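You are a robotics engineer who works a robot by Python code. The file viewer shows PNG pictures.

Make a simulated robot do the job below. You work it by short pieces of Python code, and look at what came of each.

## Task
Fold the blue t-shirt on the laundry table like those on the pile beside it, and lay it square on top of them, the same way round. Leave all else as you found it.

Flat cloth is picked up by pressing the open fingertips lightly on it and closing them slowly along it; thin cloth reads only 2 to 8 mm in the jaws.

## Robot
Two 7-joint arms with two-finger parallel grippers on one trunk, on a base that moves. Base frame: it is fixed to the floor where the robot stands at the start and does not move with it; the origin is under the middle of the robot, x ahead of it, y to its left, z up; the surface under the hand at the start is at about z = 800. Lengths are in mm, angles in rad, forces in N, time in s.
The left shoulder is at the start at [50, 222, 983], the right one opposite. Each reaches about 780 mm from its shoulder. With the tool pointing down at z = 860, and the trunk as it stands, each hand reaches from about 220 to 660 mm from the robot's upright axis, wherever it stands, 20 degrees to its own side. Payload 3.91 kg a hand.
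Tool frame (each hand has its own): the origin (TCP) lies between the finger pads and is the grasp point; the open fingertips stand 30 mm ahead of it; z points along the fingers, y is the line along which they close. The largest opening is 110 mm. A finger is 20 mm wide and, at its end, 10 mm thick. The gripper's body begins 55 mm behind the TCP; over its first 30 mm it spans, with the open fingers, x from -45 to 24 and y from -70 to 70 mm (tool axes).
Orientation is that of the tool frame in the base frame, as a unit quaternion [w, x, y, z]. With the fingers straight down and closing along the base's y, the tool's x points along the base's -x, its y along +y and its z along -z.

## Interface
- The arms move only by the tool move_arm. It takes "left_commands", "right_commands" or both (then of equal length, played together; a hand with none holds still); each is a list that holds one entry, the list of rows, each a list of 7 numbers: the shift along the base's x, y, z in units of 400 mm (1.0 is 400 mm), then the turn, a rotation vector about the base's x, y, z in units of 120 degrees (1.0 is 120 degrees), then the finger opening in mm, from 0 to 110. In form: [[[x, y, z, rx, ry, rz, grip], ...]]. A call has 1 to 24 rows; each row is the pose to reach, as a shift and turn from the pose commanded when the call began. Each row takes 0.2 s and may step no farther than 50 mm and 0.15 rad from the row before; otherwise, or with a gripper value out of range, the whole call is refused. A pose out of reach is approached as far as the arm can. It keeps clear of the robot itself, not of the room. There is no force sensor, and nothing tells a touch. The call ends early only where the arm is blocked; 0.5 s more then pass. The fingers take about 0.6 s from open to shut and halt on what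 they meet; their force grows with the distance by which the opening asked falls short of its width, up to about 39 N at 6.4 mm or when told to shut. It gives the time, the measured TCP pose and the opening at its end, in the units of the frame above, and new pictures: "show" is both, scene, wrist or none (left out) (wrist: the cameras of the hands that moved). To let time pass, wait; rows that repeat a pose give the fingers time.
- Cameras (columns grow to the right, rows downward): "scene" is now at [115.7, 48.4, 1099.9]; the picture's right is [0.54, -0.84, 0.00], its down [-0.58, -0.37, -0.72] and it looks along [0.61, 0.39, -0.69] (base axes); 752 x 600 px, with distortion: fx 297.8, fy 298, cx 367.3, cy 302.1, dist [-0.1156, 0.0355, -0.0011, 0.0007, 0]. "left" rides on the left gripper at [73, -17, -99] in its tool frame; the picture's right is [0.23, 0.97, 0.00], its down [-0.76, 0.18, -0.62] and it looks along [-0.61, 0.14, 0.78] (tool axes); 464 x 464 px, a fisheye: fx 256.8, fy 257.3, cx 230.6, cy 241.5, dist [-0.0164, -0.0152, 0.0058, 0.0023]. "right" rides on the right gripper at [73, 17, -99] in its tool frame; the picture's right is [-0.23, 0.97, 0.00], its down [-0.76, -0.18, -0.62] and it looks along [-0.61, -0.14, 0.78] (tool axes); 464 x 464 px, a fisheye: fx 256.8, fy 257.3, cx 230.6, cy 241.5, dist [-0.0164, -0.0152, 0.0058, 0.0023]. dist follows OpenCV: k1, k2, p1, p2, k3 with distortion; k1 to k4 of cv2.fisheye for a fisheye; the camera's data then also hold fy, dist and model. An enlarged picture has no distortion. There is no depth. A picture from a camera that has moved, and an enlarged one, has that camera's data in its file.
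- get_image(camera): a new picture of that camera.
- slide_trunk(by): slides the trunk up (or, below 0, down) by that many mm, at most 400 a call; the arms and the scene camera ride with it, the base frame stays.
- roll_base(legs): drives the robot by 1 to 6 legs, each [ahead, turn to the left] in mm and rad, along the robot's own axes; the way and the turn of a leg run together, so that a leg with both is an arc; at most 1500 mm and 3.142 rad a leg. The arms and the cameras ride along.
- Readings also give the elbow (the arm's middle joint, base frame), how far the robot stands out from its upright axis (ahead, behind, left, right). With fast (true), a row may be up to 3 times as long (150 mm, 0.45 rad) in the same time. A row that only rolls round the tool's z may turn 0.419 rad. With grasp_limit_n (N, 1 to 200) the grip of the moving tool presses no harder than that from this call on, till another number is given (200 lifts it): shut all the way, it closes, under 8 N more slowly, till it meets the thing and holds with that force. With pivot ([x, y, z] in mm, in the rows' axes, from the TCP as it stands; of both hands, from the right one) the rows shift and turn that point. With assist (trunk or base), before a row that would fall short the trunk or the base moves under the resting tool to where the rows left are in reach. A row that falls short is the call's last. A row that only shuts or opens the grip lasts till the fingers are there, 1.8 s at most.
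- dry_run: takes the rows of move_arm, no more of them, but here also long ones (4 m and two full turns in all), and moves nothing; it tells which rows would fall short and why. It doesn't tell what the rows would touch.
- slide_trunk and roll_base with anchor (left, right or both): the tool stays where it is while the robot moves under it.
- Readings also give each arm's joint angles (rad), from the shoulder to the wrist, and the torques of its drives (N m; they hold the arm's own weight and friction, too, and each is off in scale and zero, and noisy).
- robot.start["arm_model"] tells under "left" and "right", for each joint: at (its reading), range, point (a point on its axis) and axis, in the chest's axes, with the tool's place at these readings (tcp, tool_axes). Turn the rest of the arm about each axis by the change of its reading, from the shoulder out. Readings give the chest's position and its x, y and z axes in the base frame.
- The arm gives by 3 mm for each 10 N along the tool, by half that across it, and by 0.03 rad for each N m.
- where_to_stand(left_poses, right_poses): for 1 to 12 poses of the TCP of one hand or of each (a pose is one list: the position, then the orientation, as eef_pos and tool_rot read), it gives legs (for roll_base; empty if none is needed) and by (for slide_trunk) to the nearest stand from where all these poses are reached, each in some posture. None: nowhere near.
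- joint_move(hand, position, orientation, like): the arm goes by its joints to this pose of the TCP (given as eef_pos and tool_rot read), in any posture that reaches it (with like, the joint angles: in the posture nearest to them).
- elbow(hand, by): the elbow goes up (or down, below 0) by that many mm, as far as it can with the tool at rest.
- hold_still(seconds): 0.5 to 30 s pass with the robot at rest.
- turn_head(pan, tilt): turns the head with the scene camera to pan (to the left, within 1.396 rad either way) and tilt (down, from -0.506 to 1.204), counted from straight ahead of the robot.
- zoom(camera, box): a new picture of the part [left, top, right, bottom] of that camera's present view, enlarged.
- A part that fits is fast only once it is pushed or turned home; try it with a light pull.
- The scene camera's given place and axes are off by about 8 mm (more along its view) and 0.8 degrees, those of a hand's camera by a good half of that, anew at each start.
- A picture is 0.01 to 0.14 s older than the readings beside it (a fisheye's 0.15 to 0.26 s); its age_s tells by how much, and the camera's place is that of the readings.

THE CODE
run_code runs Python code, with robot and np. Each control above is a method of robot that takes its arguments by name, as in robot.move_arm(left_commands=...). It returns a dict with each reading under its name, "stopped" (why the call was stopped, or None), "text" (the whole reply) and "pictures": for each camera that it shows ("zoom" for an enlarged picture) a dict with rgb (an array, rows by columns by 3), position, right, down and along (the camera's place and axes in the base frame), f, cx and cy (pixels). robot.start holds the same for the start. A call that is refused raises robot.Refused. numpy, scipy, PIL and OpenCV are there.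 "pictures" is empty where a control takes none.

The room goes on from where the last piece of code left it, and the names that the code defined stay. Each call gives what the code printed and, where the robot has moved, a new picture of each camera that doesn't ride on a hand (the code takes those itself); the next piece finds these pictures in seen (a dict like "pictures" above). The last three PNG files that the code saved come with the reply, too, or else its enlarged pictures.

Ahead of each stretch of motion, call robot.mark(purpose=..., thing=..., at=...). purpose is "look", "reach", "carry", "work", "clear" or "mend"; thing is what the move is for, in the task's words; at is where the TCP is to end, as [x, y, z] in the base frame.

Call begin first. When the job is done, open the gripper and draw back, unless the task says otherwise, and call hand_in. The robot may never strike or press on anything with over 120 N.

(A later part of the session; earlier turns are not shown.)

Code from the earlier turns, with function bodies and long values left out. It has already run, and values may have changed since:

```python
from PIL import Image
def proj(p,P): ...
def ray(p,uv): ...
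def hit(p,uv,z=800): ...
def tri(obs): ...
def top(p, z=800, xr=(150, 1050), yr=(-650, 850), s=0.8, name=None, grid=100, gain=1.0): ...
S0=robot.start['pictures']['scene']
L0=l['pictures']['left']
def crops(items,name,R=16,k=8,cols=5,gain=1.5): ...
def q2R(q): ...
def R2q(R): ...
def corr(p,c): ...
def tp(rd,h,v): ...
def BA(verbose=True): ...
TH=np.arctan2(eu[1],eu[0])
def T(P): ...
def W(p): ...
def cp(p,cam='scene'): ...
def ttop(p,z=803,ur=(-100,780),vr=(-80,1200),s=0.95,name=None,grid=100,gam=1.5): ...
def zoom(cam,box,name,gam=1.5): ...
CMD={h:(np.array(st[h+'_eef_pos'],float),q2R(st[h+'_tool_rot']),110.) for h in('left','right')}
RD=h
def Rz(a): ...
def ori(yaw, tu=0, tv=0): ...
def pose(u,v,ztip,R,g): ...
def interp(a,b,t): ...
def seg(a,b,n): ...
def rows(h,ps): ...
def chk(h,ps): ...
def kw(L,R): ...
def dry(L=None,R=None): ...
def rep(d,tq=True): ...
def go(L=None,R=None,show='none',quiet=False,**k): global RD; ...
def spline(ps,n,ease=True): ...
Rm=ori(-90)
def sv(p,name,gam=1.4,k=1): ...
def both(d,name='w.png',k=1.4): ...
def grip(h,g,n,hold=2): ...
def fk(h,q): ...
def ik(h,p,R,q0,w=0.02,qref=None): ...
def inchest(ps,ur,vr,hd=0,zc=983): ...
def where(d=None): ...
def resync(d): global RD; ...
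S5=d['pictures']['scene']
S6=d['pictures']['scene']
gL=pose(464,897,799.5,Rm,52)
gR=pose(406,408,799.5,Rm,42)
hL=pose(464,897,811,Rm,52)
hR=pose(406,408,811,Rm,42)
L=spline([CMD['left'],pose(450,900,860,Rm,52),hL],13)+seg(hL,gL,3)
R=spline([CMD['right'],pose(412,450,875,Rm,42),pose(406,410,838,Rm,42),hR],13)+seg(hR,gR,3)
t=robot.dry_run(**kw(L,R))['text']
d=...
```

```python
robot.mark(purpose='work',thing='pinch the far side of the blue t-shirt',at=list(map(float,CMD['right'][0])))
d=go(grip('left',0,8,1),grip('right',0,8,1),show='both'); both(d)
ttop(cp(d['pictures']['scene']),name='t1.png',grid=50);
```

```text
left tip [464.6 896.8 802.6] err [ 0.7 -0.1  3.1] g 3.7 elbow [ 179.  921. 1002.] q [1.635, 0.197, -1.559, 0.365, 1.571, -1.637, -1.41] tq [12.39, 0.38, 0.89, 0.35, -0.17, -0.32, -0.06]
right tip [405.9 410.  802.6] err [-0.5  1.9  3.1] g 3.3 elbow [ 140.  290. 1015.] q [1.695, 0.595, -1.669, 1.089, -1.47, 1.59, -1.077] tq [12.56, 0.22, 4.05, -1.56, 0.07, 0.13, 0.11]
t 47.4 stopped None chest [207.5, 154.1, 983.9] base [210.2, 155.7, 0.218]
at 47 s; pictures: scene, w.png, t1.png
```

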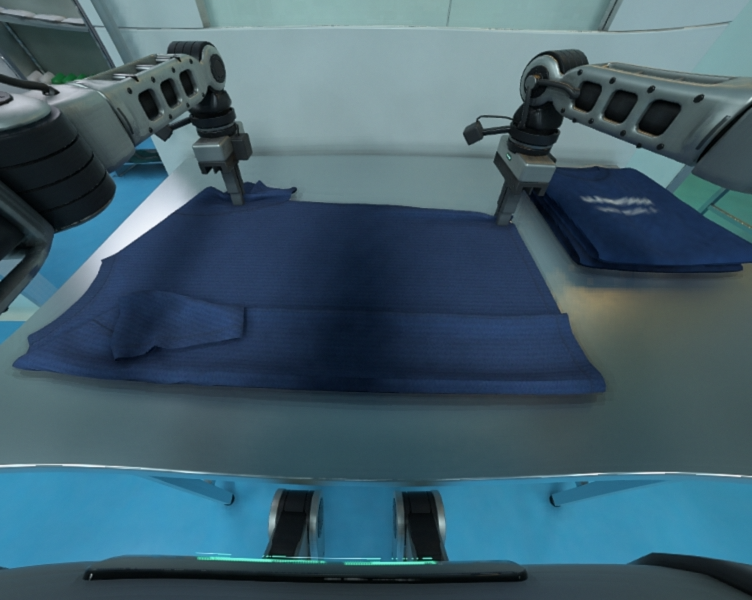

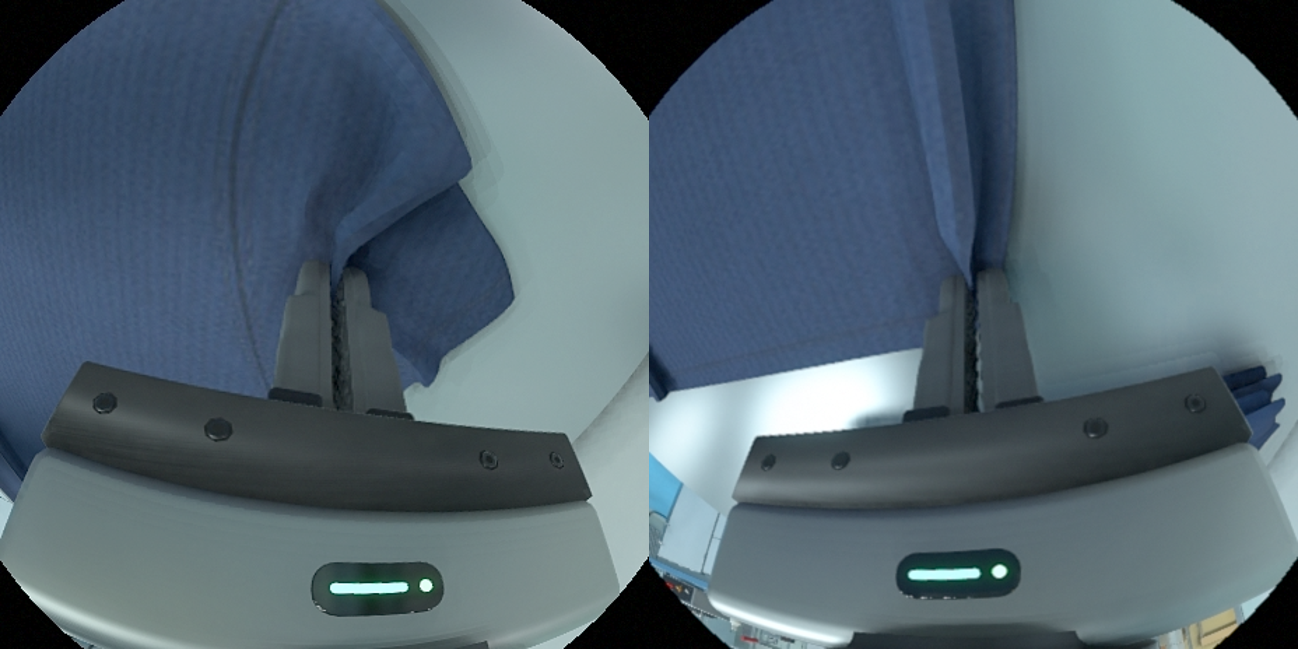

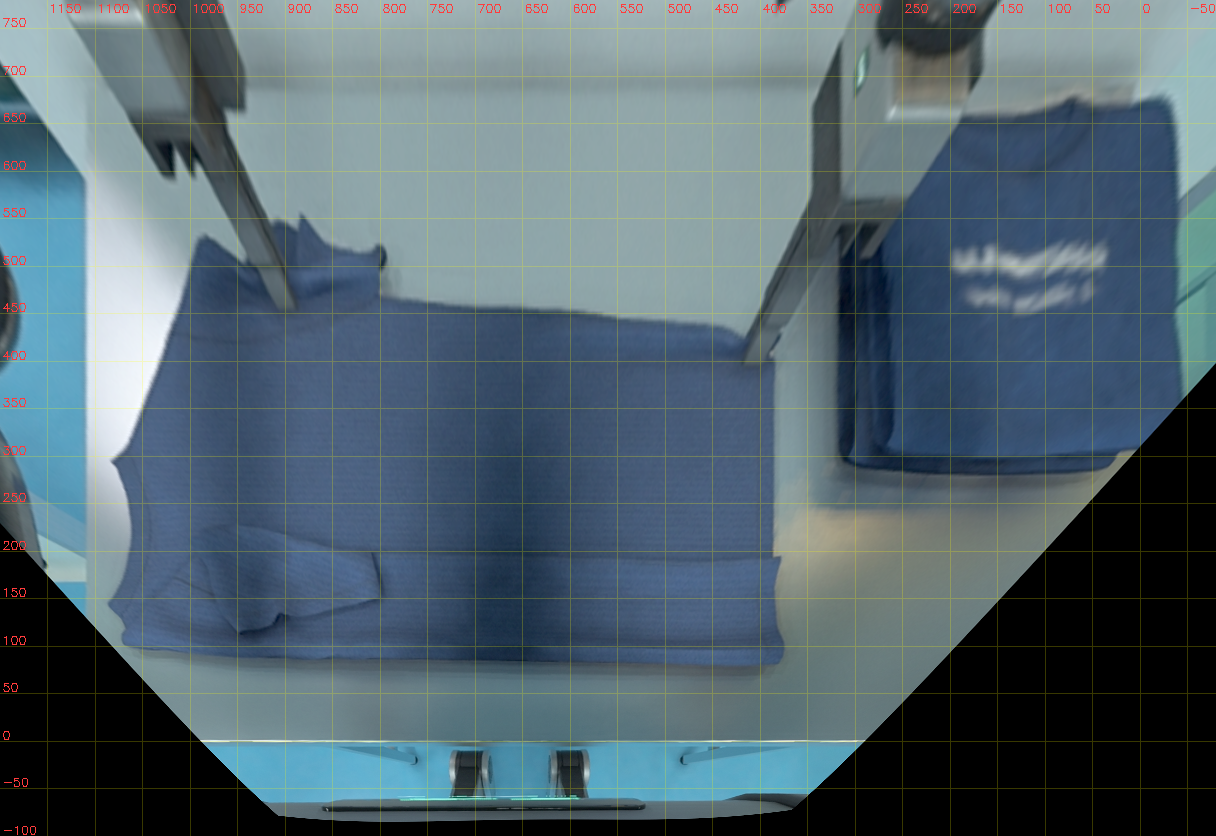

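```python
eL=pose(276,897,828,ori(-90,20),0); eR=pose(307,408,822,ori(-90,12),0)
robot.mark(purpose='work',thing='fold the far side of the blue t-shirt',at=list(map(float,eR[0])))
L=spline([CMD['left'],pose(455,897,832,ori(-90,3),0),pose(424,897,882,ori(-90,8),0),pose(358,897,908,ori(-90,14),0),pose(300,897,880,ori(-90,18),0),eL],18)
R=spline([CMD['right'],pose(402,408,820,ori(-90,2),0),pose(385,408,846,ori(-90,5),0),pose(350,408,860,ori(-90,8),0),pose(319,408,848,ori(-90,11),0),eR],18)
t=robot.dry_run(**kw(L,R))['text']; print(t,chk('left',L),chk('right',R))
if 'every row' in t:
    d=go(L,R,show='both'); both(d)
    ttop(cp(d['pictures']['scene']),z=810,ur=(0,500),vr=(300,1150),s=1.4,name='t1.png',grid=50);
```

```text
every row is in reach (np.float64(21.3), 0.029) (np.float64(11.3), 0.017)
left tip [276.4 896.6 826.5] err [ 0.4 -0.3 -1.5] g 3.6 elbow [  42. 1137. 1012.] q [1.745, 1.063, -1.588, 2.115, 1.41, -1.473, -0.517] tq [9.42, -0.52, 5.32, -1.09, -0.45, 0.05, -0.16]
right tip [307.5 410.3 821.7] err [-0.   2.4 -0.3] g 3.3 elbow [  65.  202. 1020.] q [1.792, 0.99, -1.67, 1.861, -1.587, 1.491, -0.693] tq [11.18, -1.17, 5.51, -2.51, -0.24, 0.01, 0.09]
t 51.5 stopped None chest [208.2, 154.3, 983.6] base [210.1, 155.7, 0.218]
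at 52 s; pictures: scene, w.png, t1.png
```

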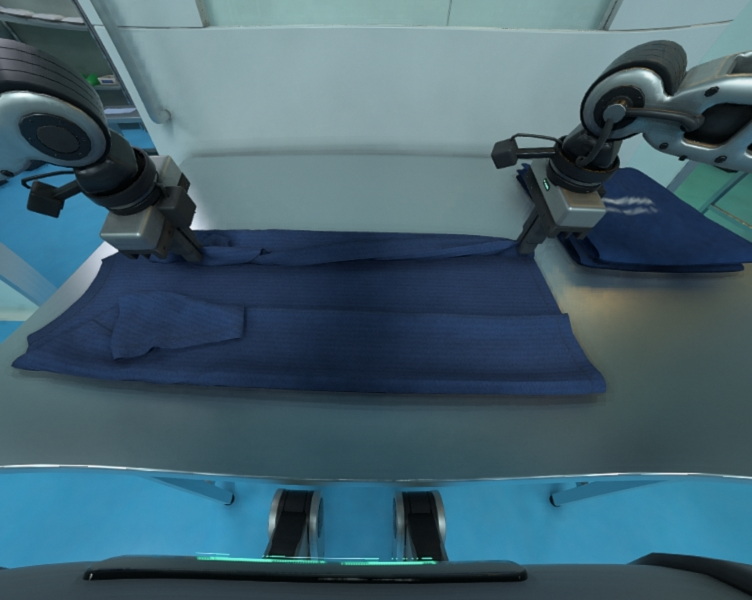

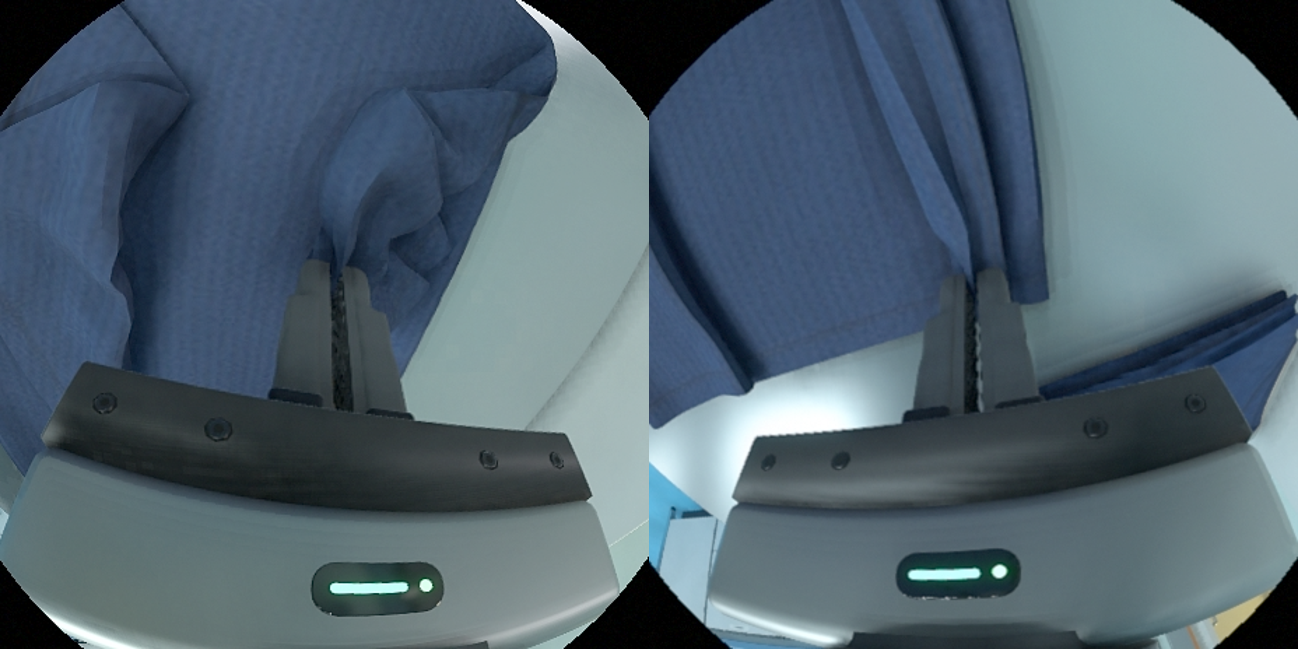

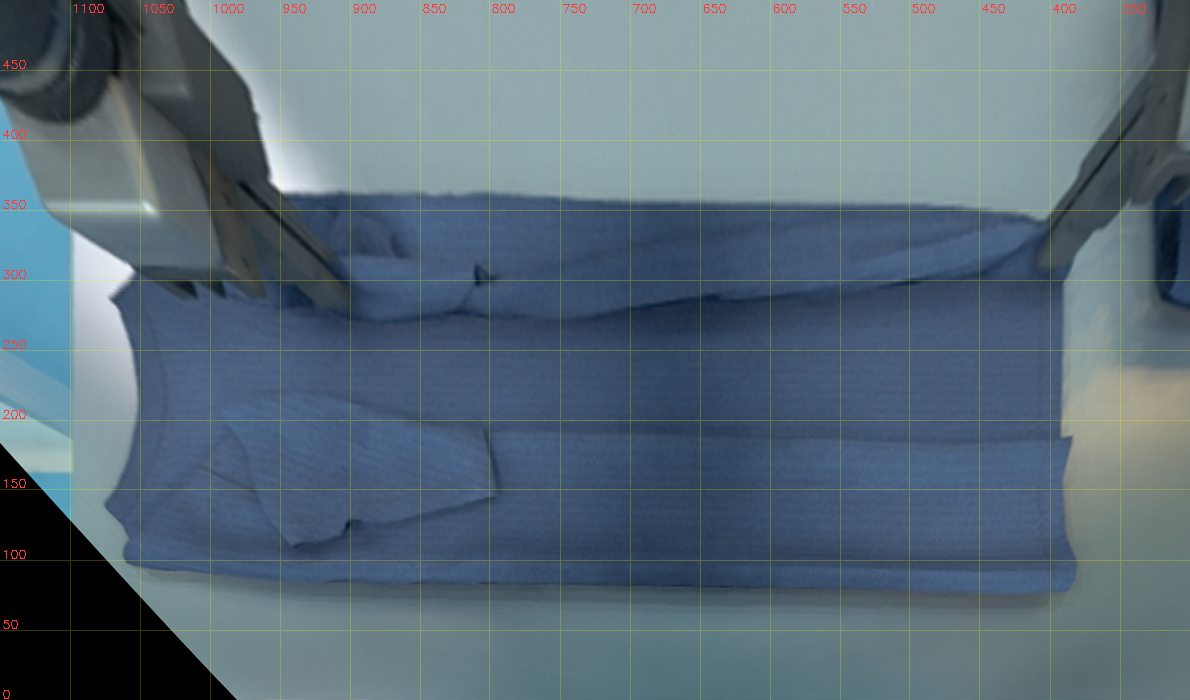

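```python
Za=zoom('left',[200,0,420,220],'z1.png',gam=1.7); Zb=zoom('scene',[60,190,300,330],'z2.png',gam=1.9)
a=ttop(cp(d['pictures']['left'],'left'),z=810,ur=(160,440),vr=(820,1100),s=2.2,grid=50); b=ttop(cp(d['pictures']['right'],'right'),z=810,ur=(160,440),vr=(320,600),s=2.2,grid=50)
Image.fromarray(np.hstack([a,b])).save('t1.png')
```

```text
at 52 s; pictures: z1.png, z2.png, t1.png
```

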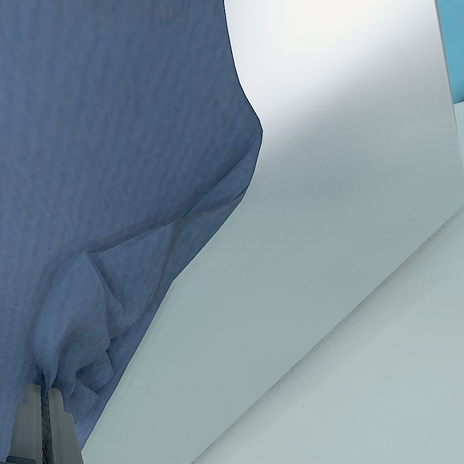

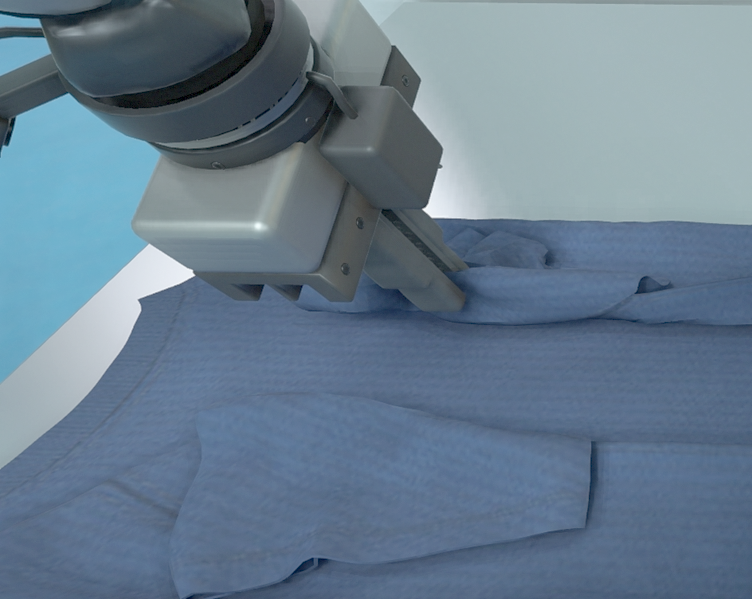

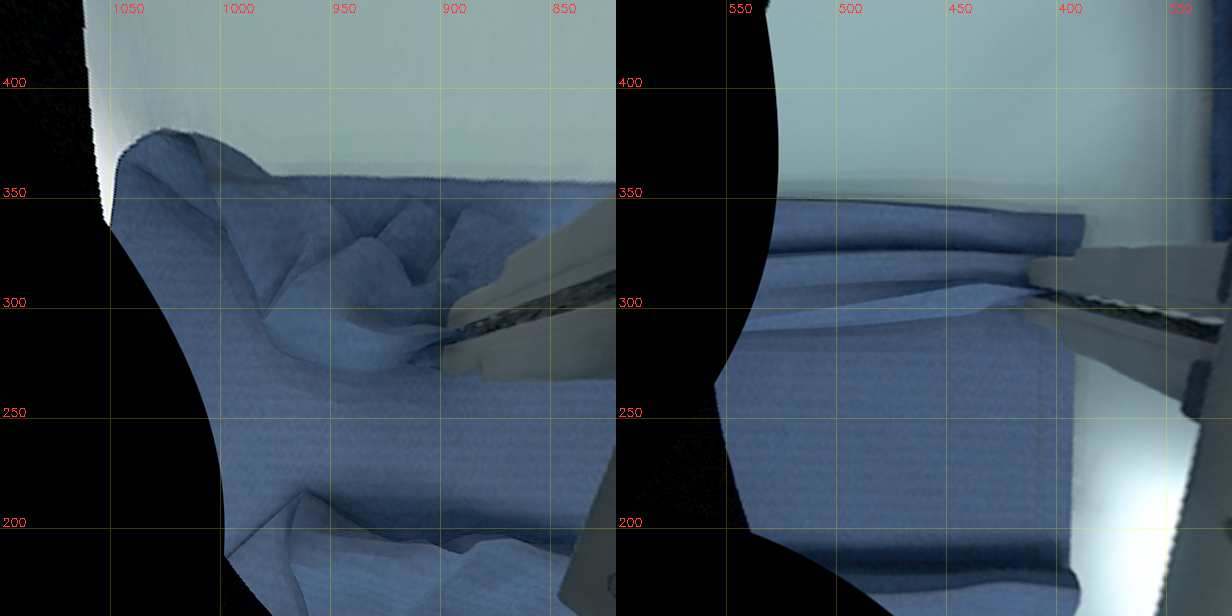

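```python
eL=pose(225,897,915,ori(-90,10),30); eR=pose(225,408,900,ori(-90,0),18)
robot.mark(purpose='clear',thing='far side of the blue t-shirt',at=list(map(float,eR[0])))
mL=pose(274,897,822,ori(-90,10),22); mR=pose(305,408,816,ori(-90,4),18)
nL=pose(240,897,824,ori(-90,5),22); nR=pose(250,408,814,ori(-90,0),18)
L=seg(CMD['left'],mL,3)+seg(mL,nL,6)+spline([nL,pose(230,897,848,ori(-90,7),30),eL],5)
R=seg(CMD['right'],mR,3)+seg(mR,nR,6)+spline([nR,pose(232,408,835,ori(-90,0),18),eR],5)
t=robot.dry_run(**kw(L,R))['text']; print(t,chk('left',L),chk('right',R))
if 'every row' in t:
    d=go(L,R,show='both'); both(d)
    ttop(cp(d['pictures']['scene']),z=810,ur=(0,500),vr=(300,1150),s=1.4,name='t1.png',grid=50);
    Za=zoom('left',[130,0,430,300],'z1.png',gam=1.7)
```

```text
every row is in reach (np.float64(22.3), 0.058) (np.float64(21.3), 0.047)
left tip [225.1 897.9 913.9] err [-0.1  0.9 -1.1] g 29.9 elbow [  38. 1130. 1048.] q [1.953, 1.035, -1.491, 2.047, 1.789, -1.751, -0.541] tq [8.78, -2.66, 4.87, -1.78, -0.26, -0.08, -0.07]
right tip [225.7 408.1 898.9] err [ 0.7  0.3 -1.1] g 18.1 elbow [  41.  196. 1047.] q [1.96, 1.031, -1.58, 1.93, -1.267, 1.803, -0.63] tq [9.65, -2.34, 5.19, -2.67, 0.01, 0.18, 0.19]
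t 55.3 stopped None chest [208.2, 154.3, 983.8] base [210.2, 155.7, 0.218]
at 55 s; pictures: scene, w.png, t1.png, z1.png
```

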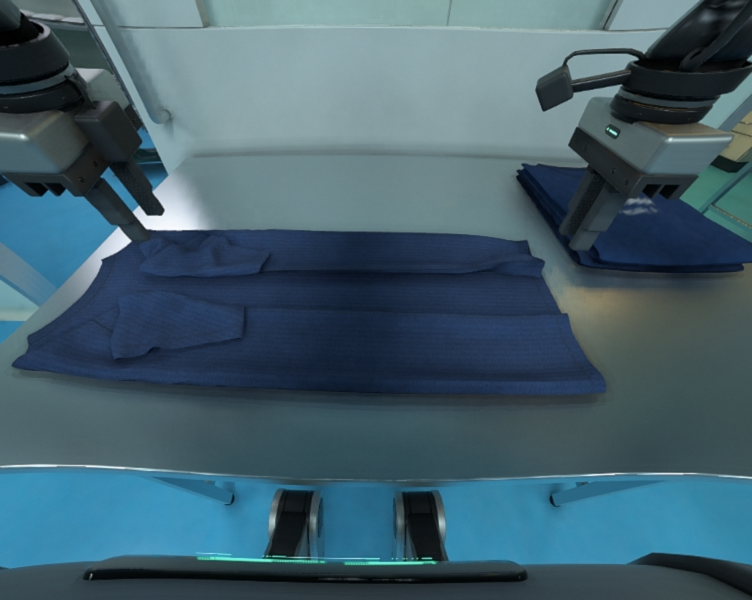

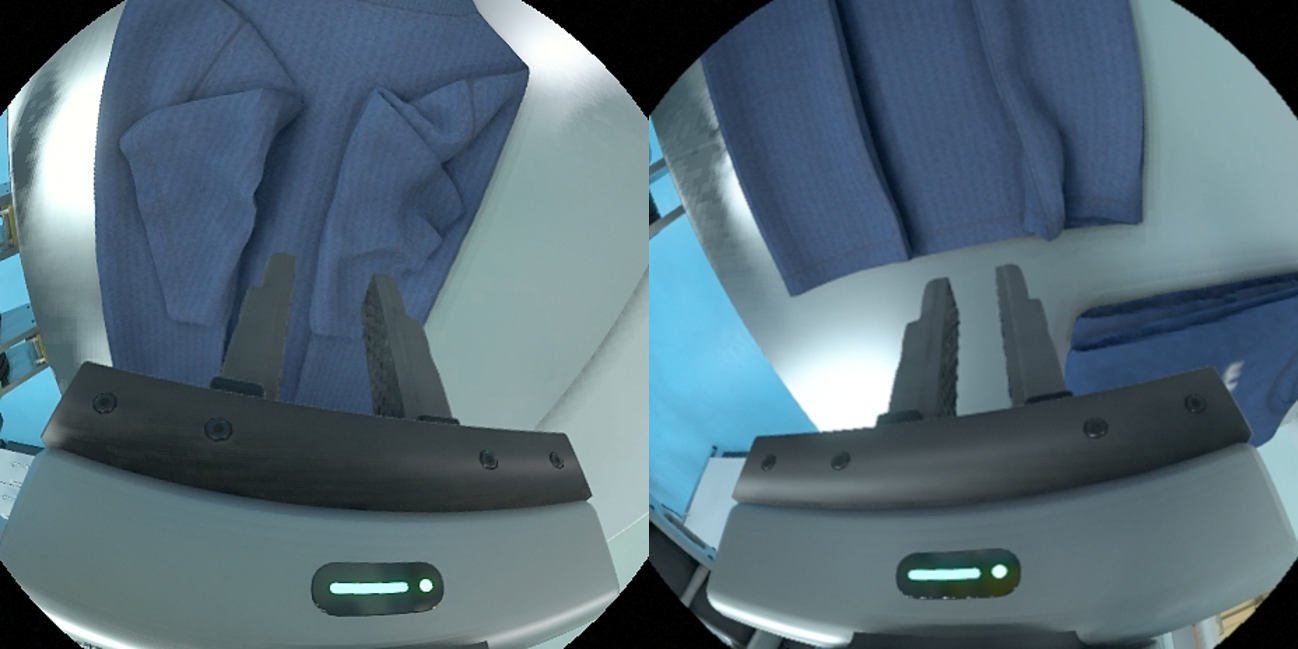

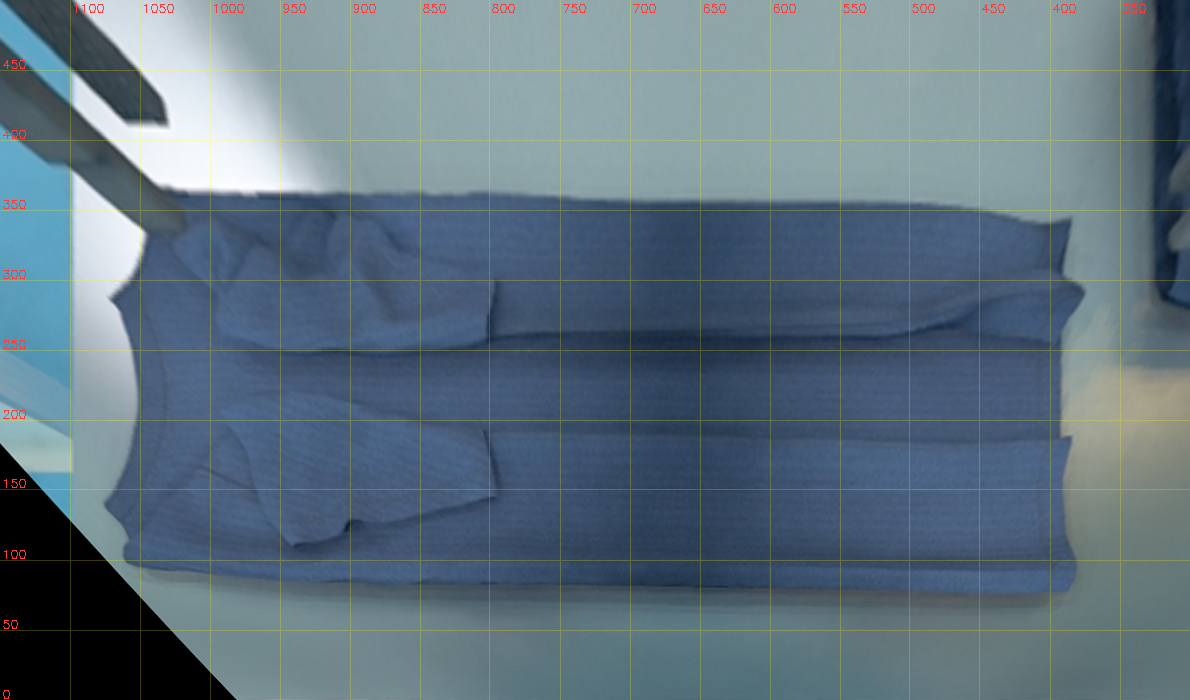

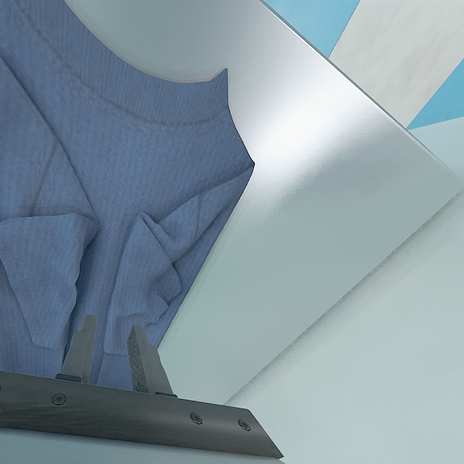

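```python
S7=cp(d['pictures']['scene']); L7=cp(d['pictures']['left'],'left'); R7=cp(d['pictures']['right'],'right')
Zh=zoom('scene',[450,215,580,315],'z1.png',gam=1.9); Zr=zoom('right',[230,70,390,200],'z2.png',gam=1.7)
Zs=robot.zoom(camera='scene',box=[0,200,290,400])['pictures']['zoom']; Zl=robot.zoom(camera='left',box=[60,0,400,240])['pictures']['zoom']
a=ttop(cp(Zl,'left'),z=806,ur=(50,400),vr=(770,1120),s=1.8,grid=50,gam=1.8); b=ttop(cp(Zs),z=806,ur=(50,400),vr=(770,1120),s=1.8,grid=50,gam=1.9)
Image.fromarray(np.hstack([a,b])).save('t1.png')
```

```text
at 55 s; pictures: z1.png, z2.png, t1.png
```

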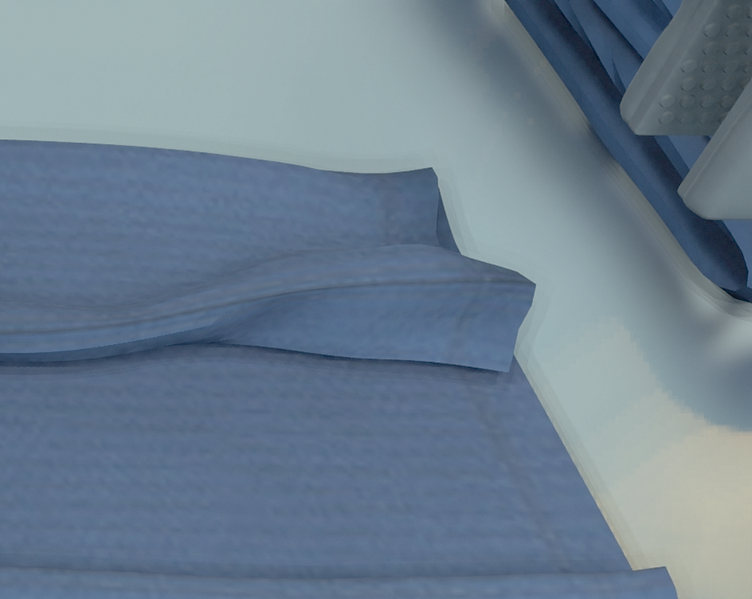

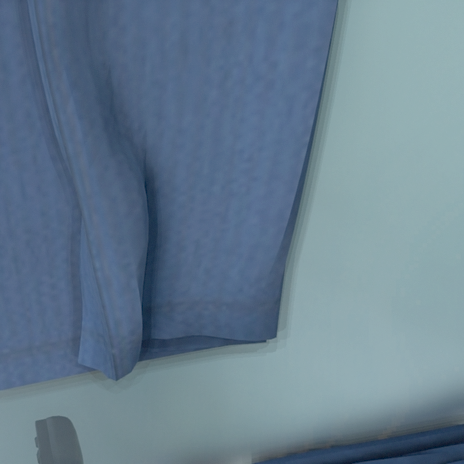

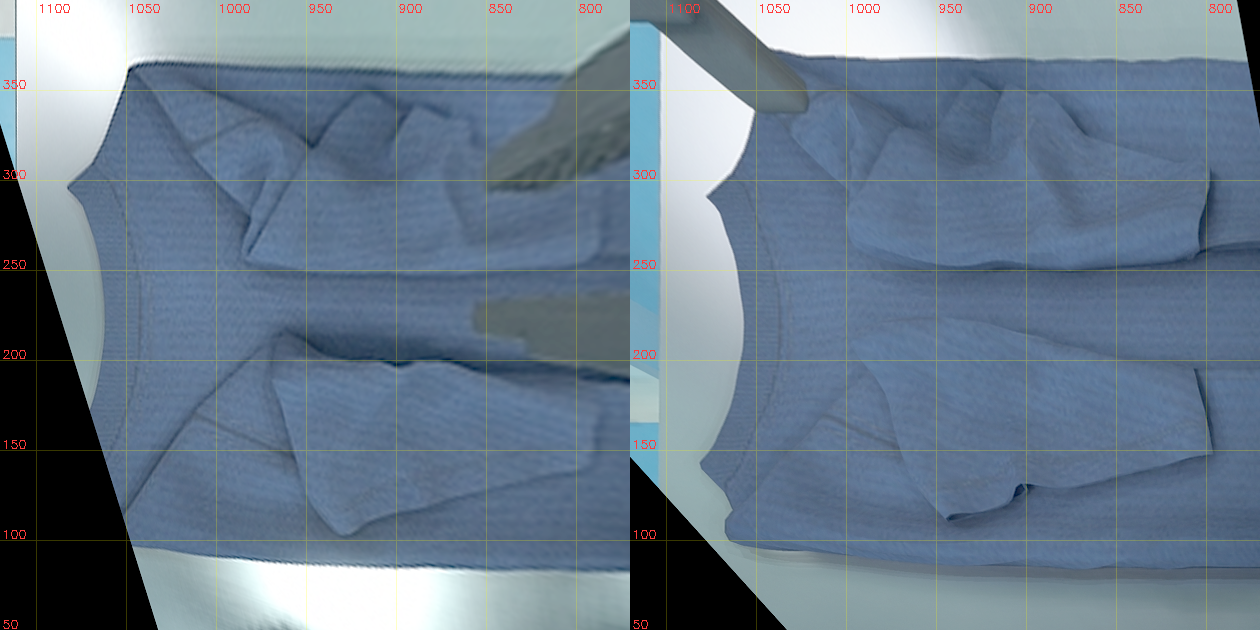

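```python
def virt(ps,ur,vr,hd=0,dz=0):
    x,y,h0=RD['robot x, y, heading']
    b=W([ur,vr,0]); Q=Rz(h0-TH-np.radians(hd))
    return [(Q@(p-b)+np.array([x,y,-dz]),Q@R,g) for p,R,g in ps]
def short(t): return ' | '.join(s[:230] for s in t.split('\n'))
def hf(yl,yr,drag=120,lu=0):
    vl=440+drag
    L=[pose(317,950,900,ori((yl-90)/2),52),pose(317,1028,860,ori(yl),52),pose(317,1028,800,ori(yl),52),pose(317,1010,900,ori(yl),0),pose(317,950,1000,ori(yl),0),pose(317,850,1020,ori(yl,10),0),pose(317,700,950,ori(yl,20),0),pose(317,vl,840,ori(yl,28),0),pose(317,vl-60,830,ori(yl,32),0)]
    R=[pose(200,600,900,ori((yr-90)/2),52),pose(140,1040,860,ori(yr,lu),52),pose(140,1040,800,ori(yr,lu),52),pose(140,1022,900,ori(yr,lu),0),pose(140,962,1000,ori(yr),0),pose(140,862,1020,ori(yr),0),pose(140,712,950,ori(yr),0),pose(140,vl,840,ori(yr),0),pose(140,vl-60,830,ori(yr),0)]
    return L,R
for st_ in [(-165,661,0),(-180,770,0),(-180,800,-8),(-200,820,-10)]:
    for yl,yr in [(0,0),(-179,0)]:
        L,R=hf(yl,yr,lu=10)
        print(st_,yl,yr,short(robot.dry_run(**kw(virt(L,*st_),virt(R,*st_)))['text']))
```

```text
(-165, 661, 0) 0 0 left hand would fall short: row 9 (row 9: the arm would meet the other arm; short by 53.0 mm and 0.052 rad; the last pose is in reach with the trunk moved by 50.0 mm; with assist the robot looks for a place from which the rows are | right hand would fall short: row 2, 3, 4, 5, 6 (row 2: joint 2 at its end (1 is at the shoulder); short by 185.0 mm and 0.332 rad; another posture of the arm reaches the last pose; with assist the robot looks for a place from whic
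(-165, 661, 0) -179 0 left hand would fall short: row 9 (row 9: the arm would meet the other arm; short by 54.0 mm and 0.052 rad; the last pose is in reach with the trunk moved by 50.0 mm; with assist the robot looks for a place from which the rows are | right hand would fall short: row 2, 3, 4, 5, 6 (row 2: joint 2 at its end (1 is at the shoulder); short by 185.0 mm and 0.332 rad; another posture of the arm reaches the last pose; with assist the robot looks for a place from whic
(-180, 770, 0) 0 0 left hand would fall short: row 8, 9 (row 8: joint 2 at its end (1 is at the shoulder); short by 24.0 mm and 0.017 rad; no clear posture reaches the last pose from here; with assist the robot looks for a place from which the rows  | right hand would fall short: row 2, 3, 4, 5 (row 2: joint 2 at its end (1 is at the shoulder); short by 72.0 mm and 0.122 rad; another posture of the arm reaches the last pose; with assist the robot looks for a place from which th
(-180, 770, 0) -179 0 left hand would fall short: row 8, 9 (row 8: joint 2 at its end (1 is at the shoulder); short by 24.0 mm and 0.017 rad; no clear posture reaches the last pose from here; with assist the robot looks for a place from which the rows  | right hand would fall short: row 2, 3, 4, 5 (row 2: joint 2 at its end (1 is at the shoulder); short by 72.0 mm and 0.122 rad; another posture of the arm reaches the last pose; with assist the robot looks for a place from which th
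(-180, 800, -8) 0 0 left hand would fall short: row 9 (row 9: joint 2 at its end (1 is at the shoulder); short by 62.0 mm and 0.07 rad; no clear posture reaches the last pose from here; it does with the tool turned by [-0.419, -0.157, -0.279] rad abo | right hand would fall short: row 2, 3, 4, 5 (row 2: joint 2 at its end (1 is at the shoulder); short by 84.0 mm and 0.157 rad; another posture of the arm reaches the last pose; with assist the robot looks for a place from which th
(-180, 800, -8) -179 0 left hand would fall short: row 9 (row 9: joint 2 at its end (1 is at the shoulder); short by 62.0 mm and 0.07 rad; no clear posture reaches the last pose from here; it does with the tool turned by [-0.157, -0.454, -0.192] rad abo | right hand would fall short: row 2, 3, 4, 5 (row 2: joint 2 at its end (1 is at the shoulder); short by 84.0 mm and 0.157 rad; another posture of the arm reaches the last pose; with assist the robot looks for a place from which th
(-200, 820, -10) 0 0 left hand would fall short: row 8, 9 (row 8: joint 2 at its end (1 is at the shoulder); short by 21.0 mm and 0.017 rad; no clear posture reaches the last pose from here; it does with the tool turned by [-0.419, -0.175, -0.279] rad | right hand would fall short: row 2, 3, 4, 5 (row 2: joint 2 at its end (1 is at the shoulder); short by 76.0 mm and 0.14 rad; another posture of the arm reaches the last pose; with assist the robot looks for a place from which the
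(-200, 820, -10) -179 0 left hand would fall short: row 8, 9 (row 8: joint 2 at its end (1 is at the shoulder); short by 21.0 mm and 0.017 rad; no clear posture reaches the last pose from here; it does with the tool turned by [-0.14, -0.471, -0.192] rad  | right hand would fall short: row 2, 3, 4, 5 (row 2: joint 2 at its end (1 is at the shoulder); short by 76.0 mm and 0.14 rad; another posture of the arm reaches the last pose; with assist the robot looks for a place from which the
at 55 s; pictures: scene
```

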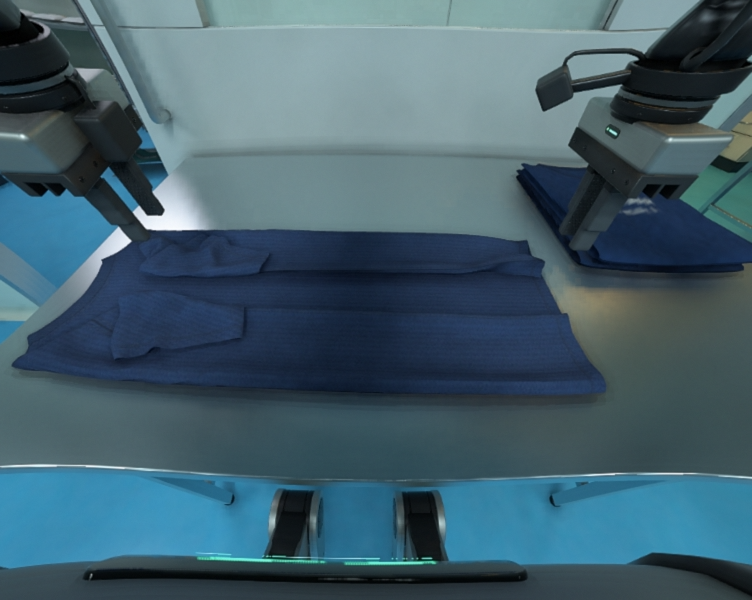

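```python
robot.mark(purpose='look',thing='floor at the left end of the laundry table',at=list(map(float,CMD['left'][0])))
d=robot.turn_head(pan=1.3,tilt=0.75); S8=d['pictures']['scene']
ttop(cp(S8),z=0,ur=(-1000,1300),vr=(600,3000),s=0.4,grid=200,name='t1.png');
ttop(cp(S5),z=0,ur=(-1000,1300),vr=(600,3000),s=0.4,grid=200,name='t2.png');
for n,p,uv in [('door post',S5,(190,297)),('door post2',S5,(205,290)),('wall',S5,(115,272))]: print(n,T(hit(cp(p),uv,0)).round(0))
```

```text
door post [ 785. 2264.    0.]
door post2 [ 880. 2233.    0.]
wall [ 747. 3046.    0.]
at 57 s; pictures: scene, t1.png, t2.png
```

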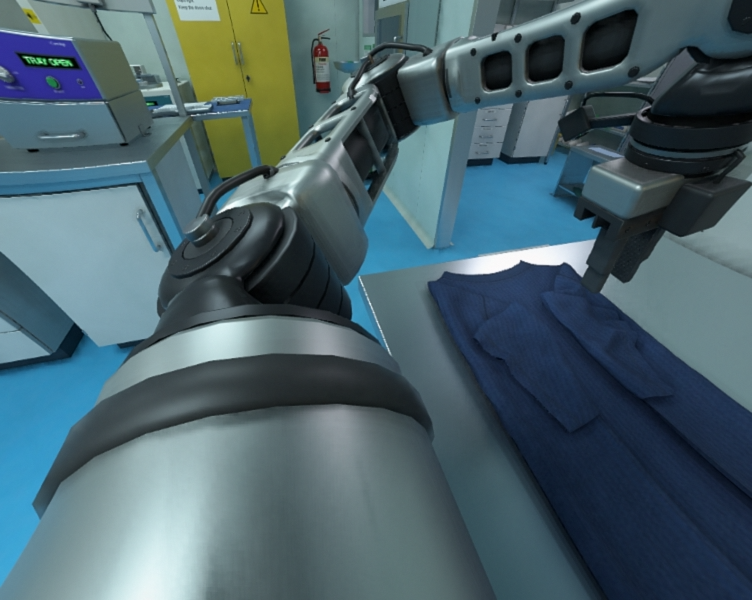

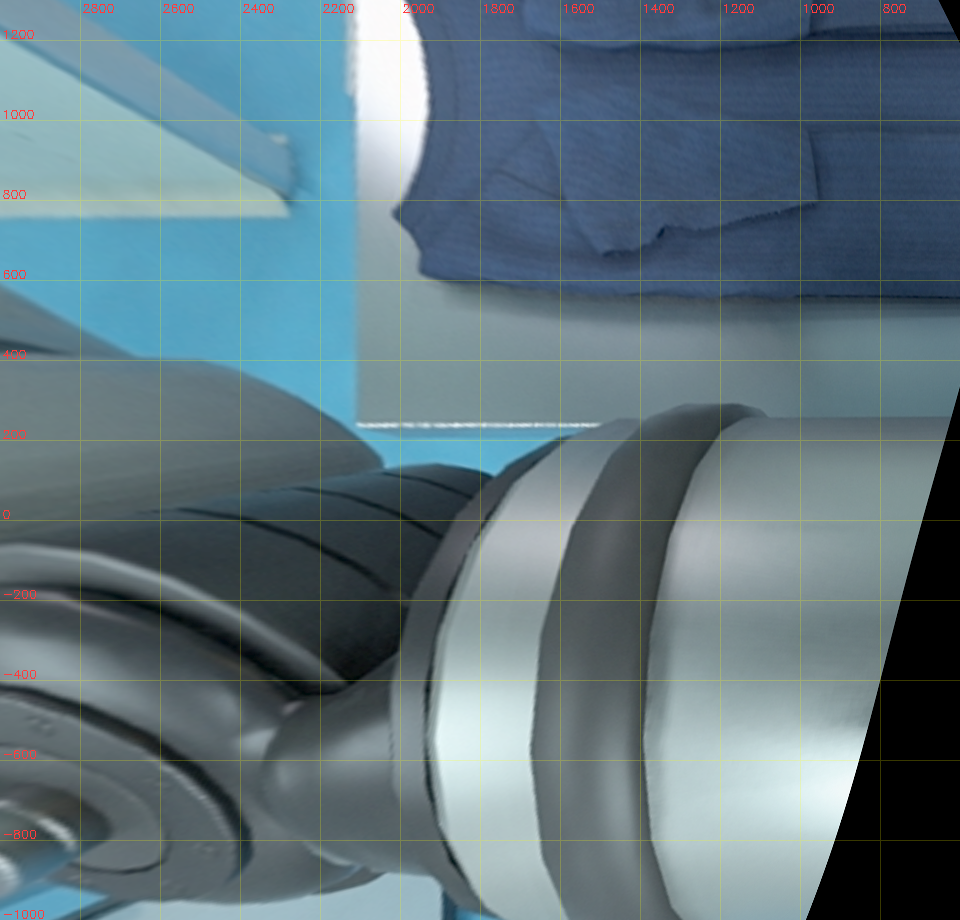

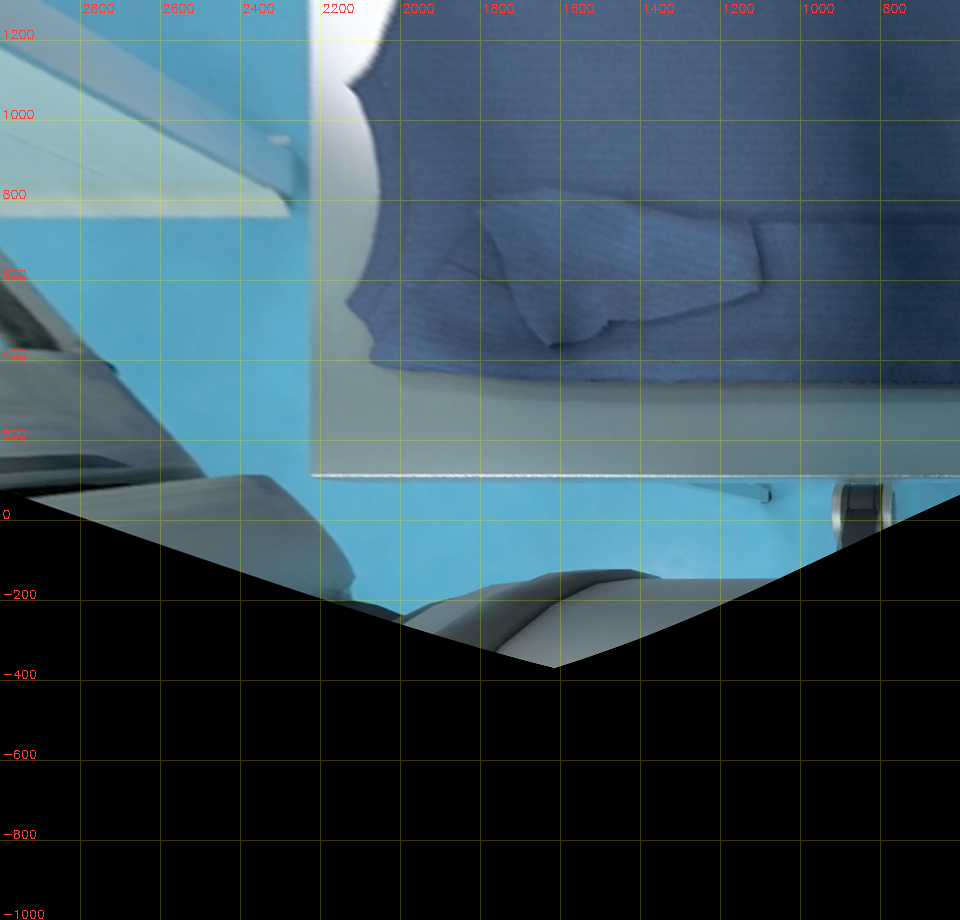

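```python
p=cp(S8); print(T(p['position']))
for n,uv,zz in [('plinth',(120,347),0),('plinth2',(70,355),0),('plinth3',(0,368),0),('door bottom',(100,344),100),('top corner',(147,163),900),('top corner',(147,163),950),('top far',(192,118),900),('top left',(0,170),900),('blue table leg',(262,172),0),('yellow',(220,178),0)]:
    print(n,T(hit(p,uv,zz)).round(0))
zoom('scene',[0,60,330,400],'z1.png',gam=1.3)
ttop(cp(S0),z=0,ur=(-1000,1300),vr=(600,3000),s=0.4,grid=200,name='t1.png');
ttop(cp(L0,'left'),z=0,ur=(-1000,1300),vr=(600,3000),s=0.4,grid=200,name='t2.png');
```

```text
[ -88.696  736.295 1105.828]
plinth [-1041.  1866.     0.]
plinth2 [-1277.  1872.     0.]
plinth3 [-1557.  1868.     0.]
door bottom [-1057.  1806.   100.]
top corner [-400. 1527.  900.]
top corner [-324. 1335.  950.]
top far [-391. 2048.  900.]
top left [-706. 1563.  900.]
blue table leg [-334. 4123.    0.]
yellow [-771. 4091.    0.]
at 57 s; pictures: z1.png, t1.png, t2.png
```

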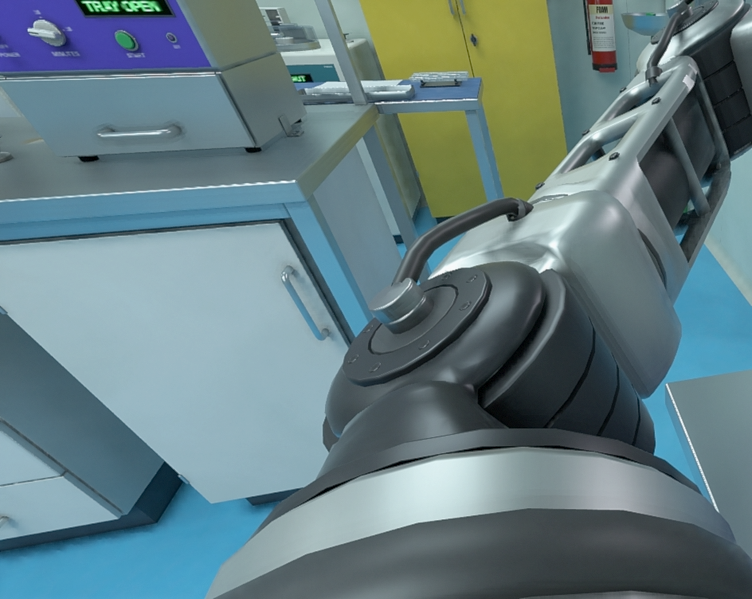

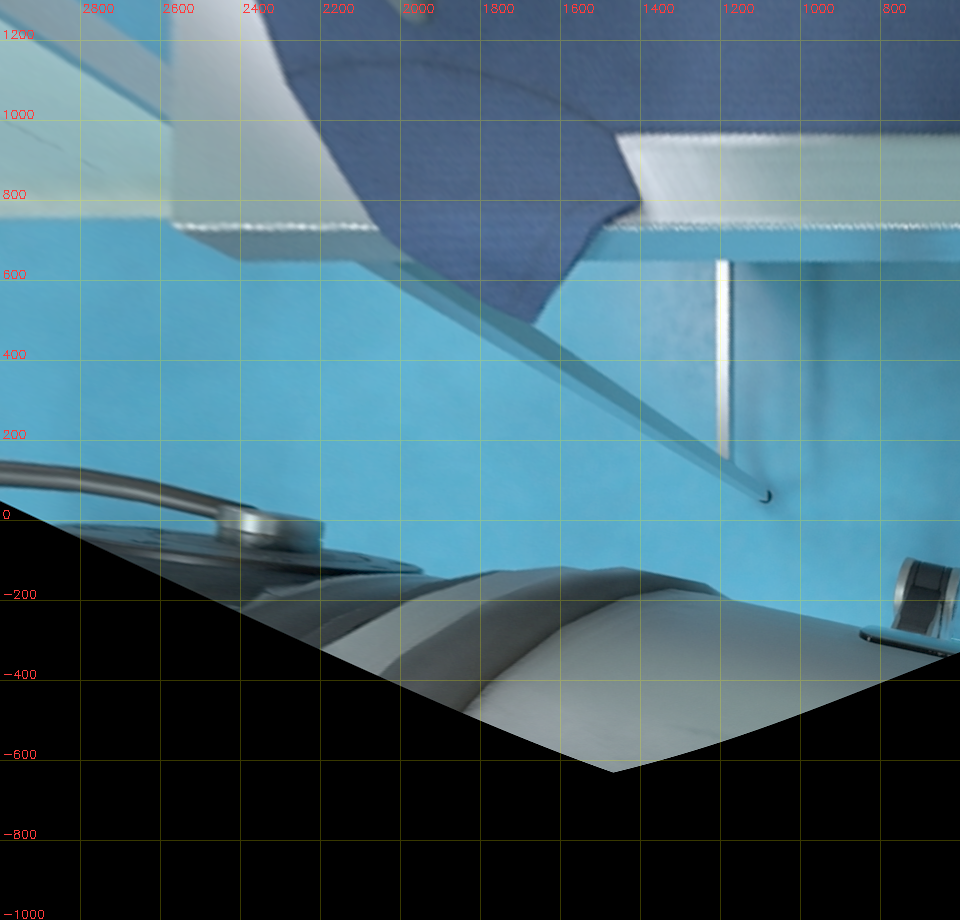

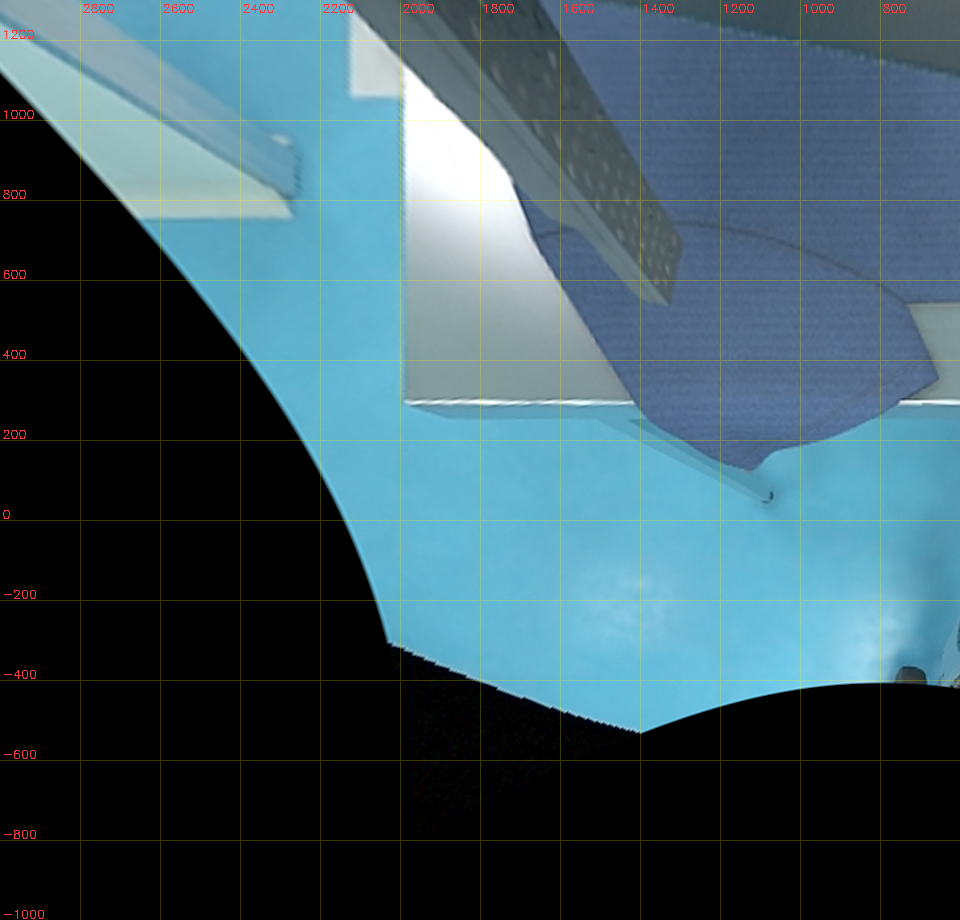

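```python
Rh=ori(-180)   # closing along v, camera on the far (+u) side
def vd(L,R,st_): print(st_,short(robot.dry_run(**kw(virt(L,*st_) if L else None,virt(R,*st_) if R else None))['text']))
def two(v,z,tv=0,g=0,ul=317,ur=140,dv=12): return pose(ul,v-dv,z,ori(-180,0,tv),g),pose(ur,v,z,ori(-180,0,tv),g)
P=[two(1080,930),two(1041,860),two(1041,800),two(1100,850),two(1210,920,-10),two(1180,1020,-10),two(1100,1110,-10)]
L,R=map(list,zip(*P)); vd(L,R,(100,1477,-90))
P=[two(1000,1100,-10),two(1050,1110,-10),two(950,1020,0),two(850,920,15),two(770,835,25),two(720,825,10),two(700,900,0)]
L,R=map(list,zip(*P)); vd(L,R,(100,1280,-90))
for yl,yr in [(-90,-90),(-90,-270),(-270,-270)]:
    L=[two(700,900)[0]]+[pose(345,v,z,ori(yl,0,tv),40) for v,z,tv in [(760,850,-30),(760,800,-30),(800,1000,-35),(850,1180,-45)]]
    R=[two(700,900)[1]]+[pose(95,v,z,ori(yr,0,tv),40) for v,z,tv in [(760,850,-30),(760,800,-30),(800,1000,-35),(850,1180,-45)]]
    print(yl,yr); vd(L,R,(100,1280,-90))
    L=[pose(300,780,1000,ori(-90),0)]; R=[pose(300,540,1000,ori(-90),0)]
    for st_ in [(-145,280,0),(-145,280,-8),(-145,110,0)]:
        L=virt([pose(300,780,1000,ori(-90),0)],-164,661)+virt([pose(u,290,z,ori(yl+90,tu),0) for u,z,tu in [(300,1200,45),(450,1000,40),(585,850,36)]],*st_)
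        R=virt([pose(300,540,1000,ori(-90),0)],-164,661)+virt([pose(u,50,z,ori(yr+90,tu),0) for u,z,tu in [(300,1200,45),(450,1000,40),(585,850,36)]],*st_)
        print('   pile',st_,short(robot.dry_run(**kw(L,R))['text']))
```

```text
(100, 1477, -90) every row is in reach
(100, 1280, -90) right hand would fall short: row 5, 6, 7 (row 5: joint 2, 6 at its end (1 is at the shoulder); short by 40.0 mm and 0.052 rad; no clear posture reaches the last pose from here; it does with the base 100.0 mm ahead and 0.0 to the l
-90 -90
(100, 1280, -90) right hand would fall short: row 1, 2 (row 1: the arm is stretched; short by 28.0 mm and 0.0 rad; another posture of the arm reaches the last pose; with assist the robot looks for a place from which the rows are in reach)
   pile (-145, 280, 0) left hand would fall short: row 4 (row 4: the arm is stretched; short by 10.0 mm and 0.0 rad; no clear posture reaches the last pose from here; it does with the base 100.0 mm ahead and 0.0 to the left; it does with the tool turned
   pile (-145, 280, -8) every row is in reach
   pile (-145, 110, 0) every row is in reach
-90 -270
(100, 1280, -90) right hand would fall short: row 1, 2 (row 1: the arm is stretched; short by 28.0 mm and 0.0 rad; another posture of the arm reaches the last pose; with assist the robot looks for a place from which the rows are in reach)
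   pile (-145, 280, 0) left hand would fall short: row 4 (row 4: the arm is stretched; short by 10.0 mm and 0.0 rad; no clear posture reaches the last pose from here; it does with the base 100.0 mm ahead and 0.0 to the left; it does with the tool turned
   pile (-145, 280, -8) every row is in reach
   pile (-145, 110, 0) every row is in reach
-270 -270
(100, 1280, -90) right hand would fall short: row 1, 2 (row 1: the arm is stretched; short by 28.0 mm and 0.0 rad; another posture of the arm reaches the last pose; with assist the robot looks for a place from which the rows are in reach)
   pile (-145, 280, 0) left hand would fall short: row 4 (row 4: the arm is stretched; short by 10.0 mm and 0.0 rad; no clear posture reaches the last pose from here; it does with the base 100.0 mm ahead and 0.0 to the left; it does with the tool turned
   pile (-145, 280, -8) every row is in reach
   pile (-145, 110, 0) every row is in reach
at 57 s; pictures: scene
```

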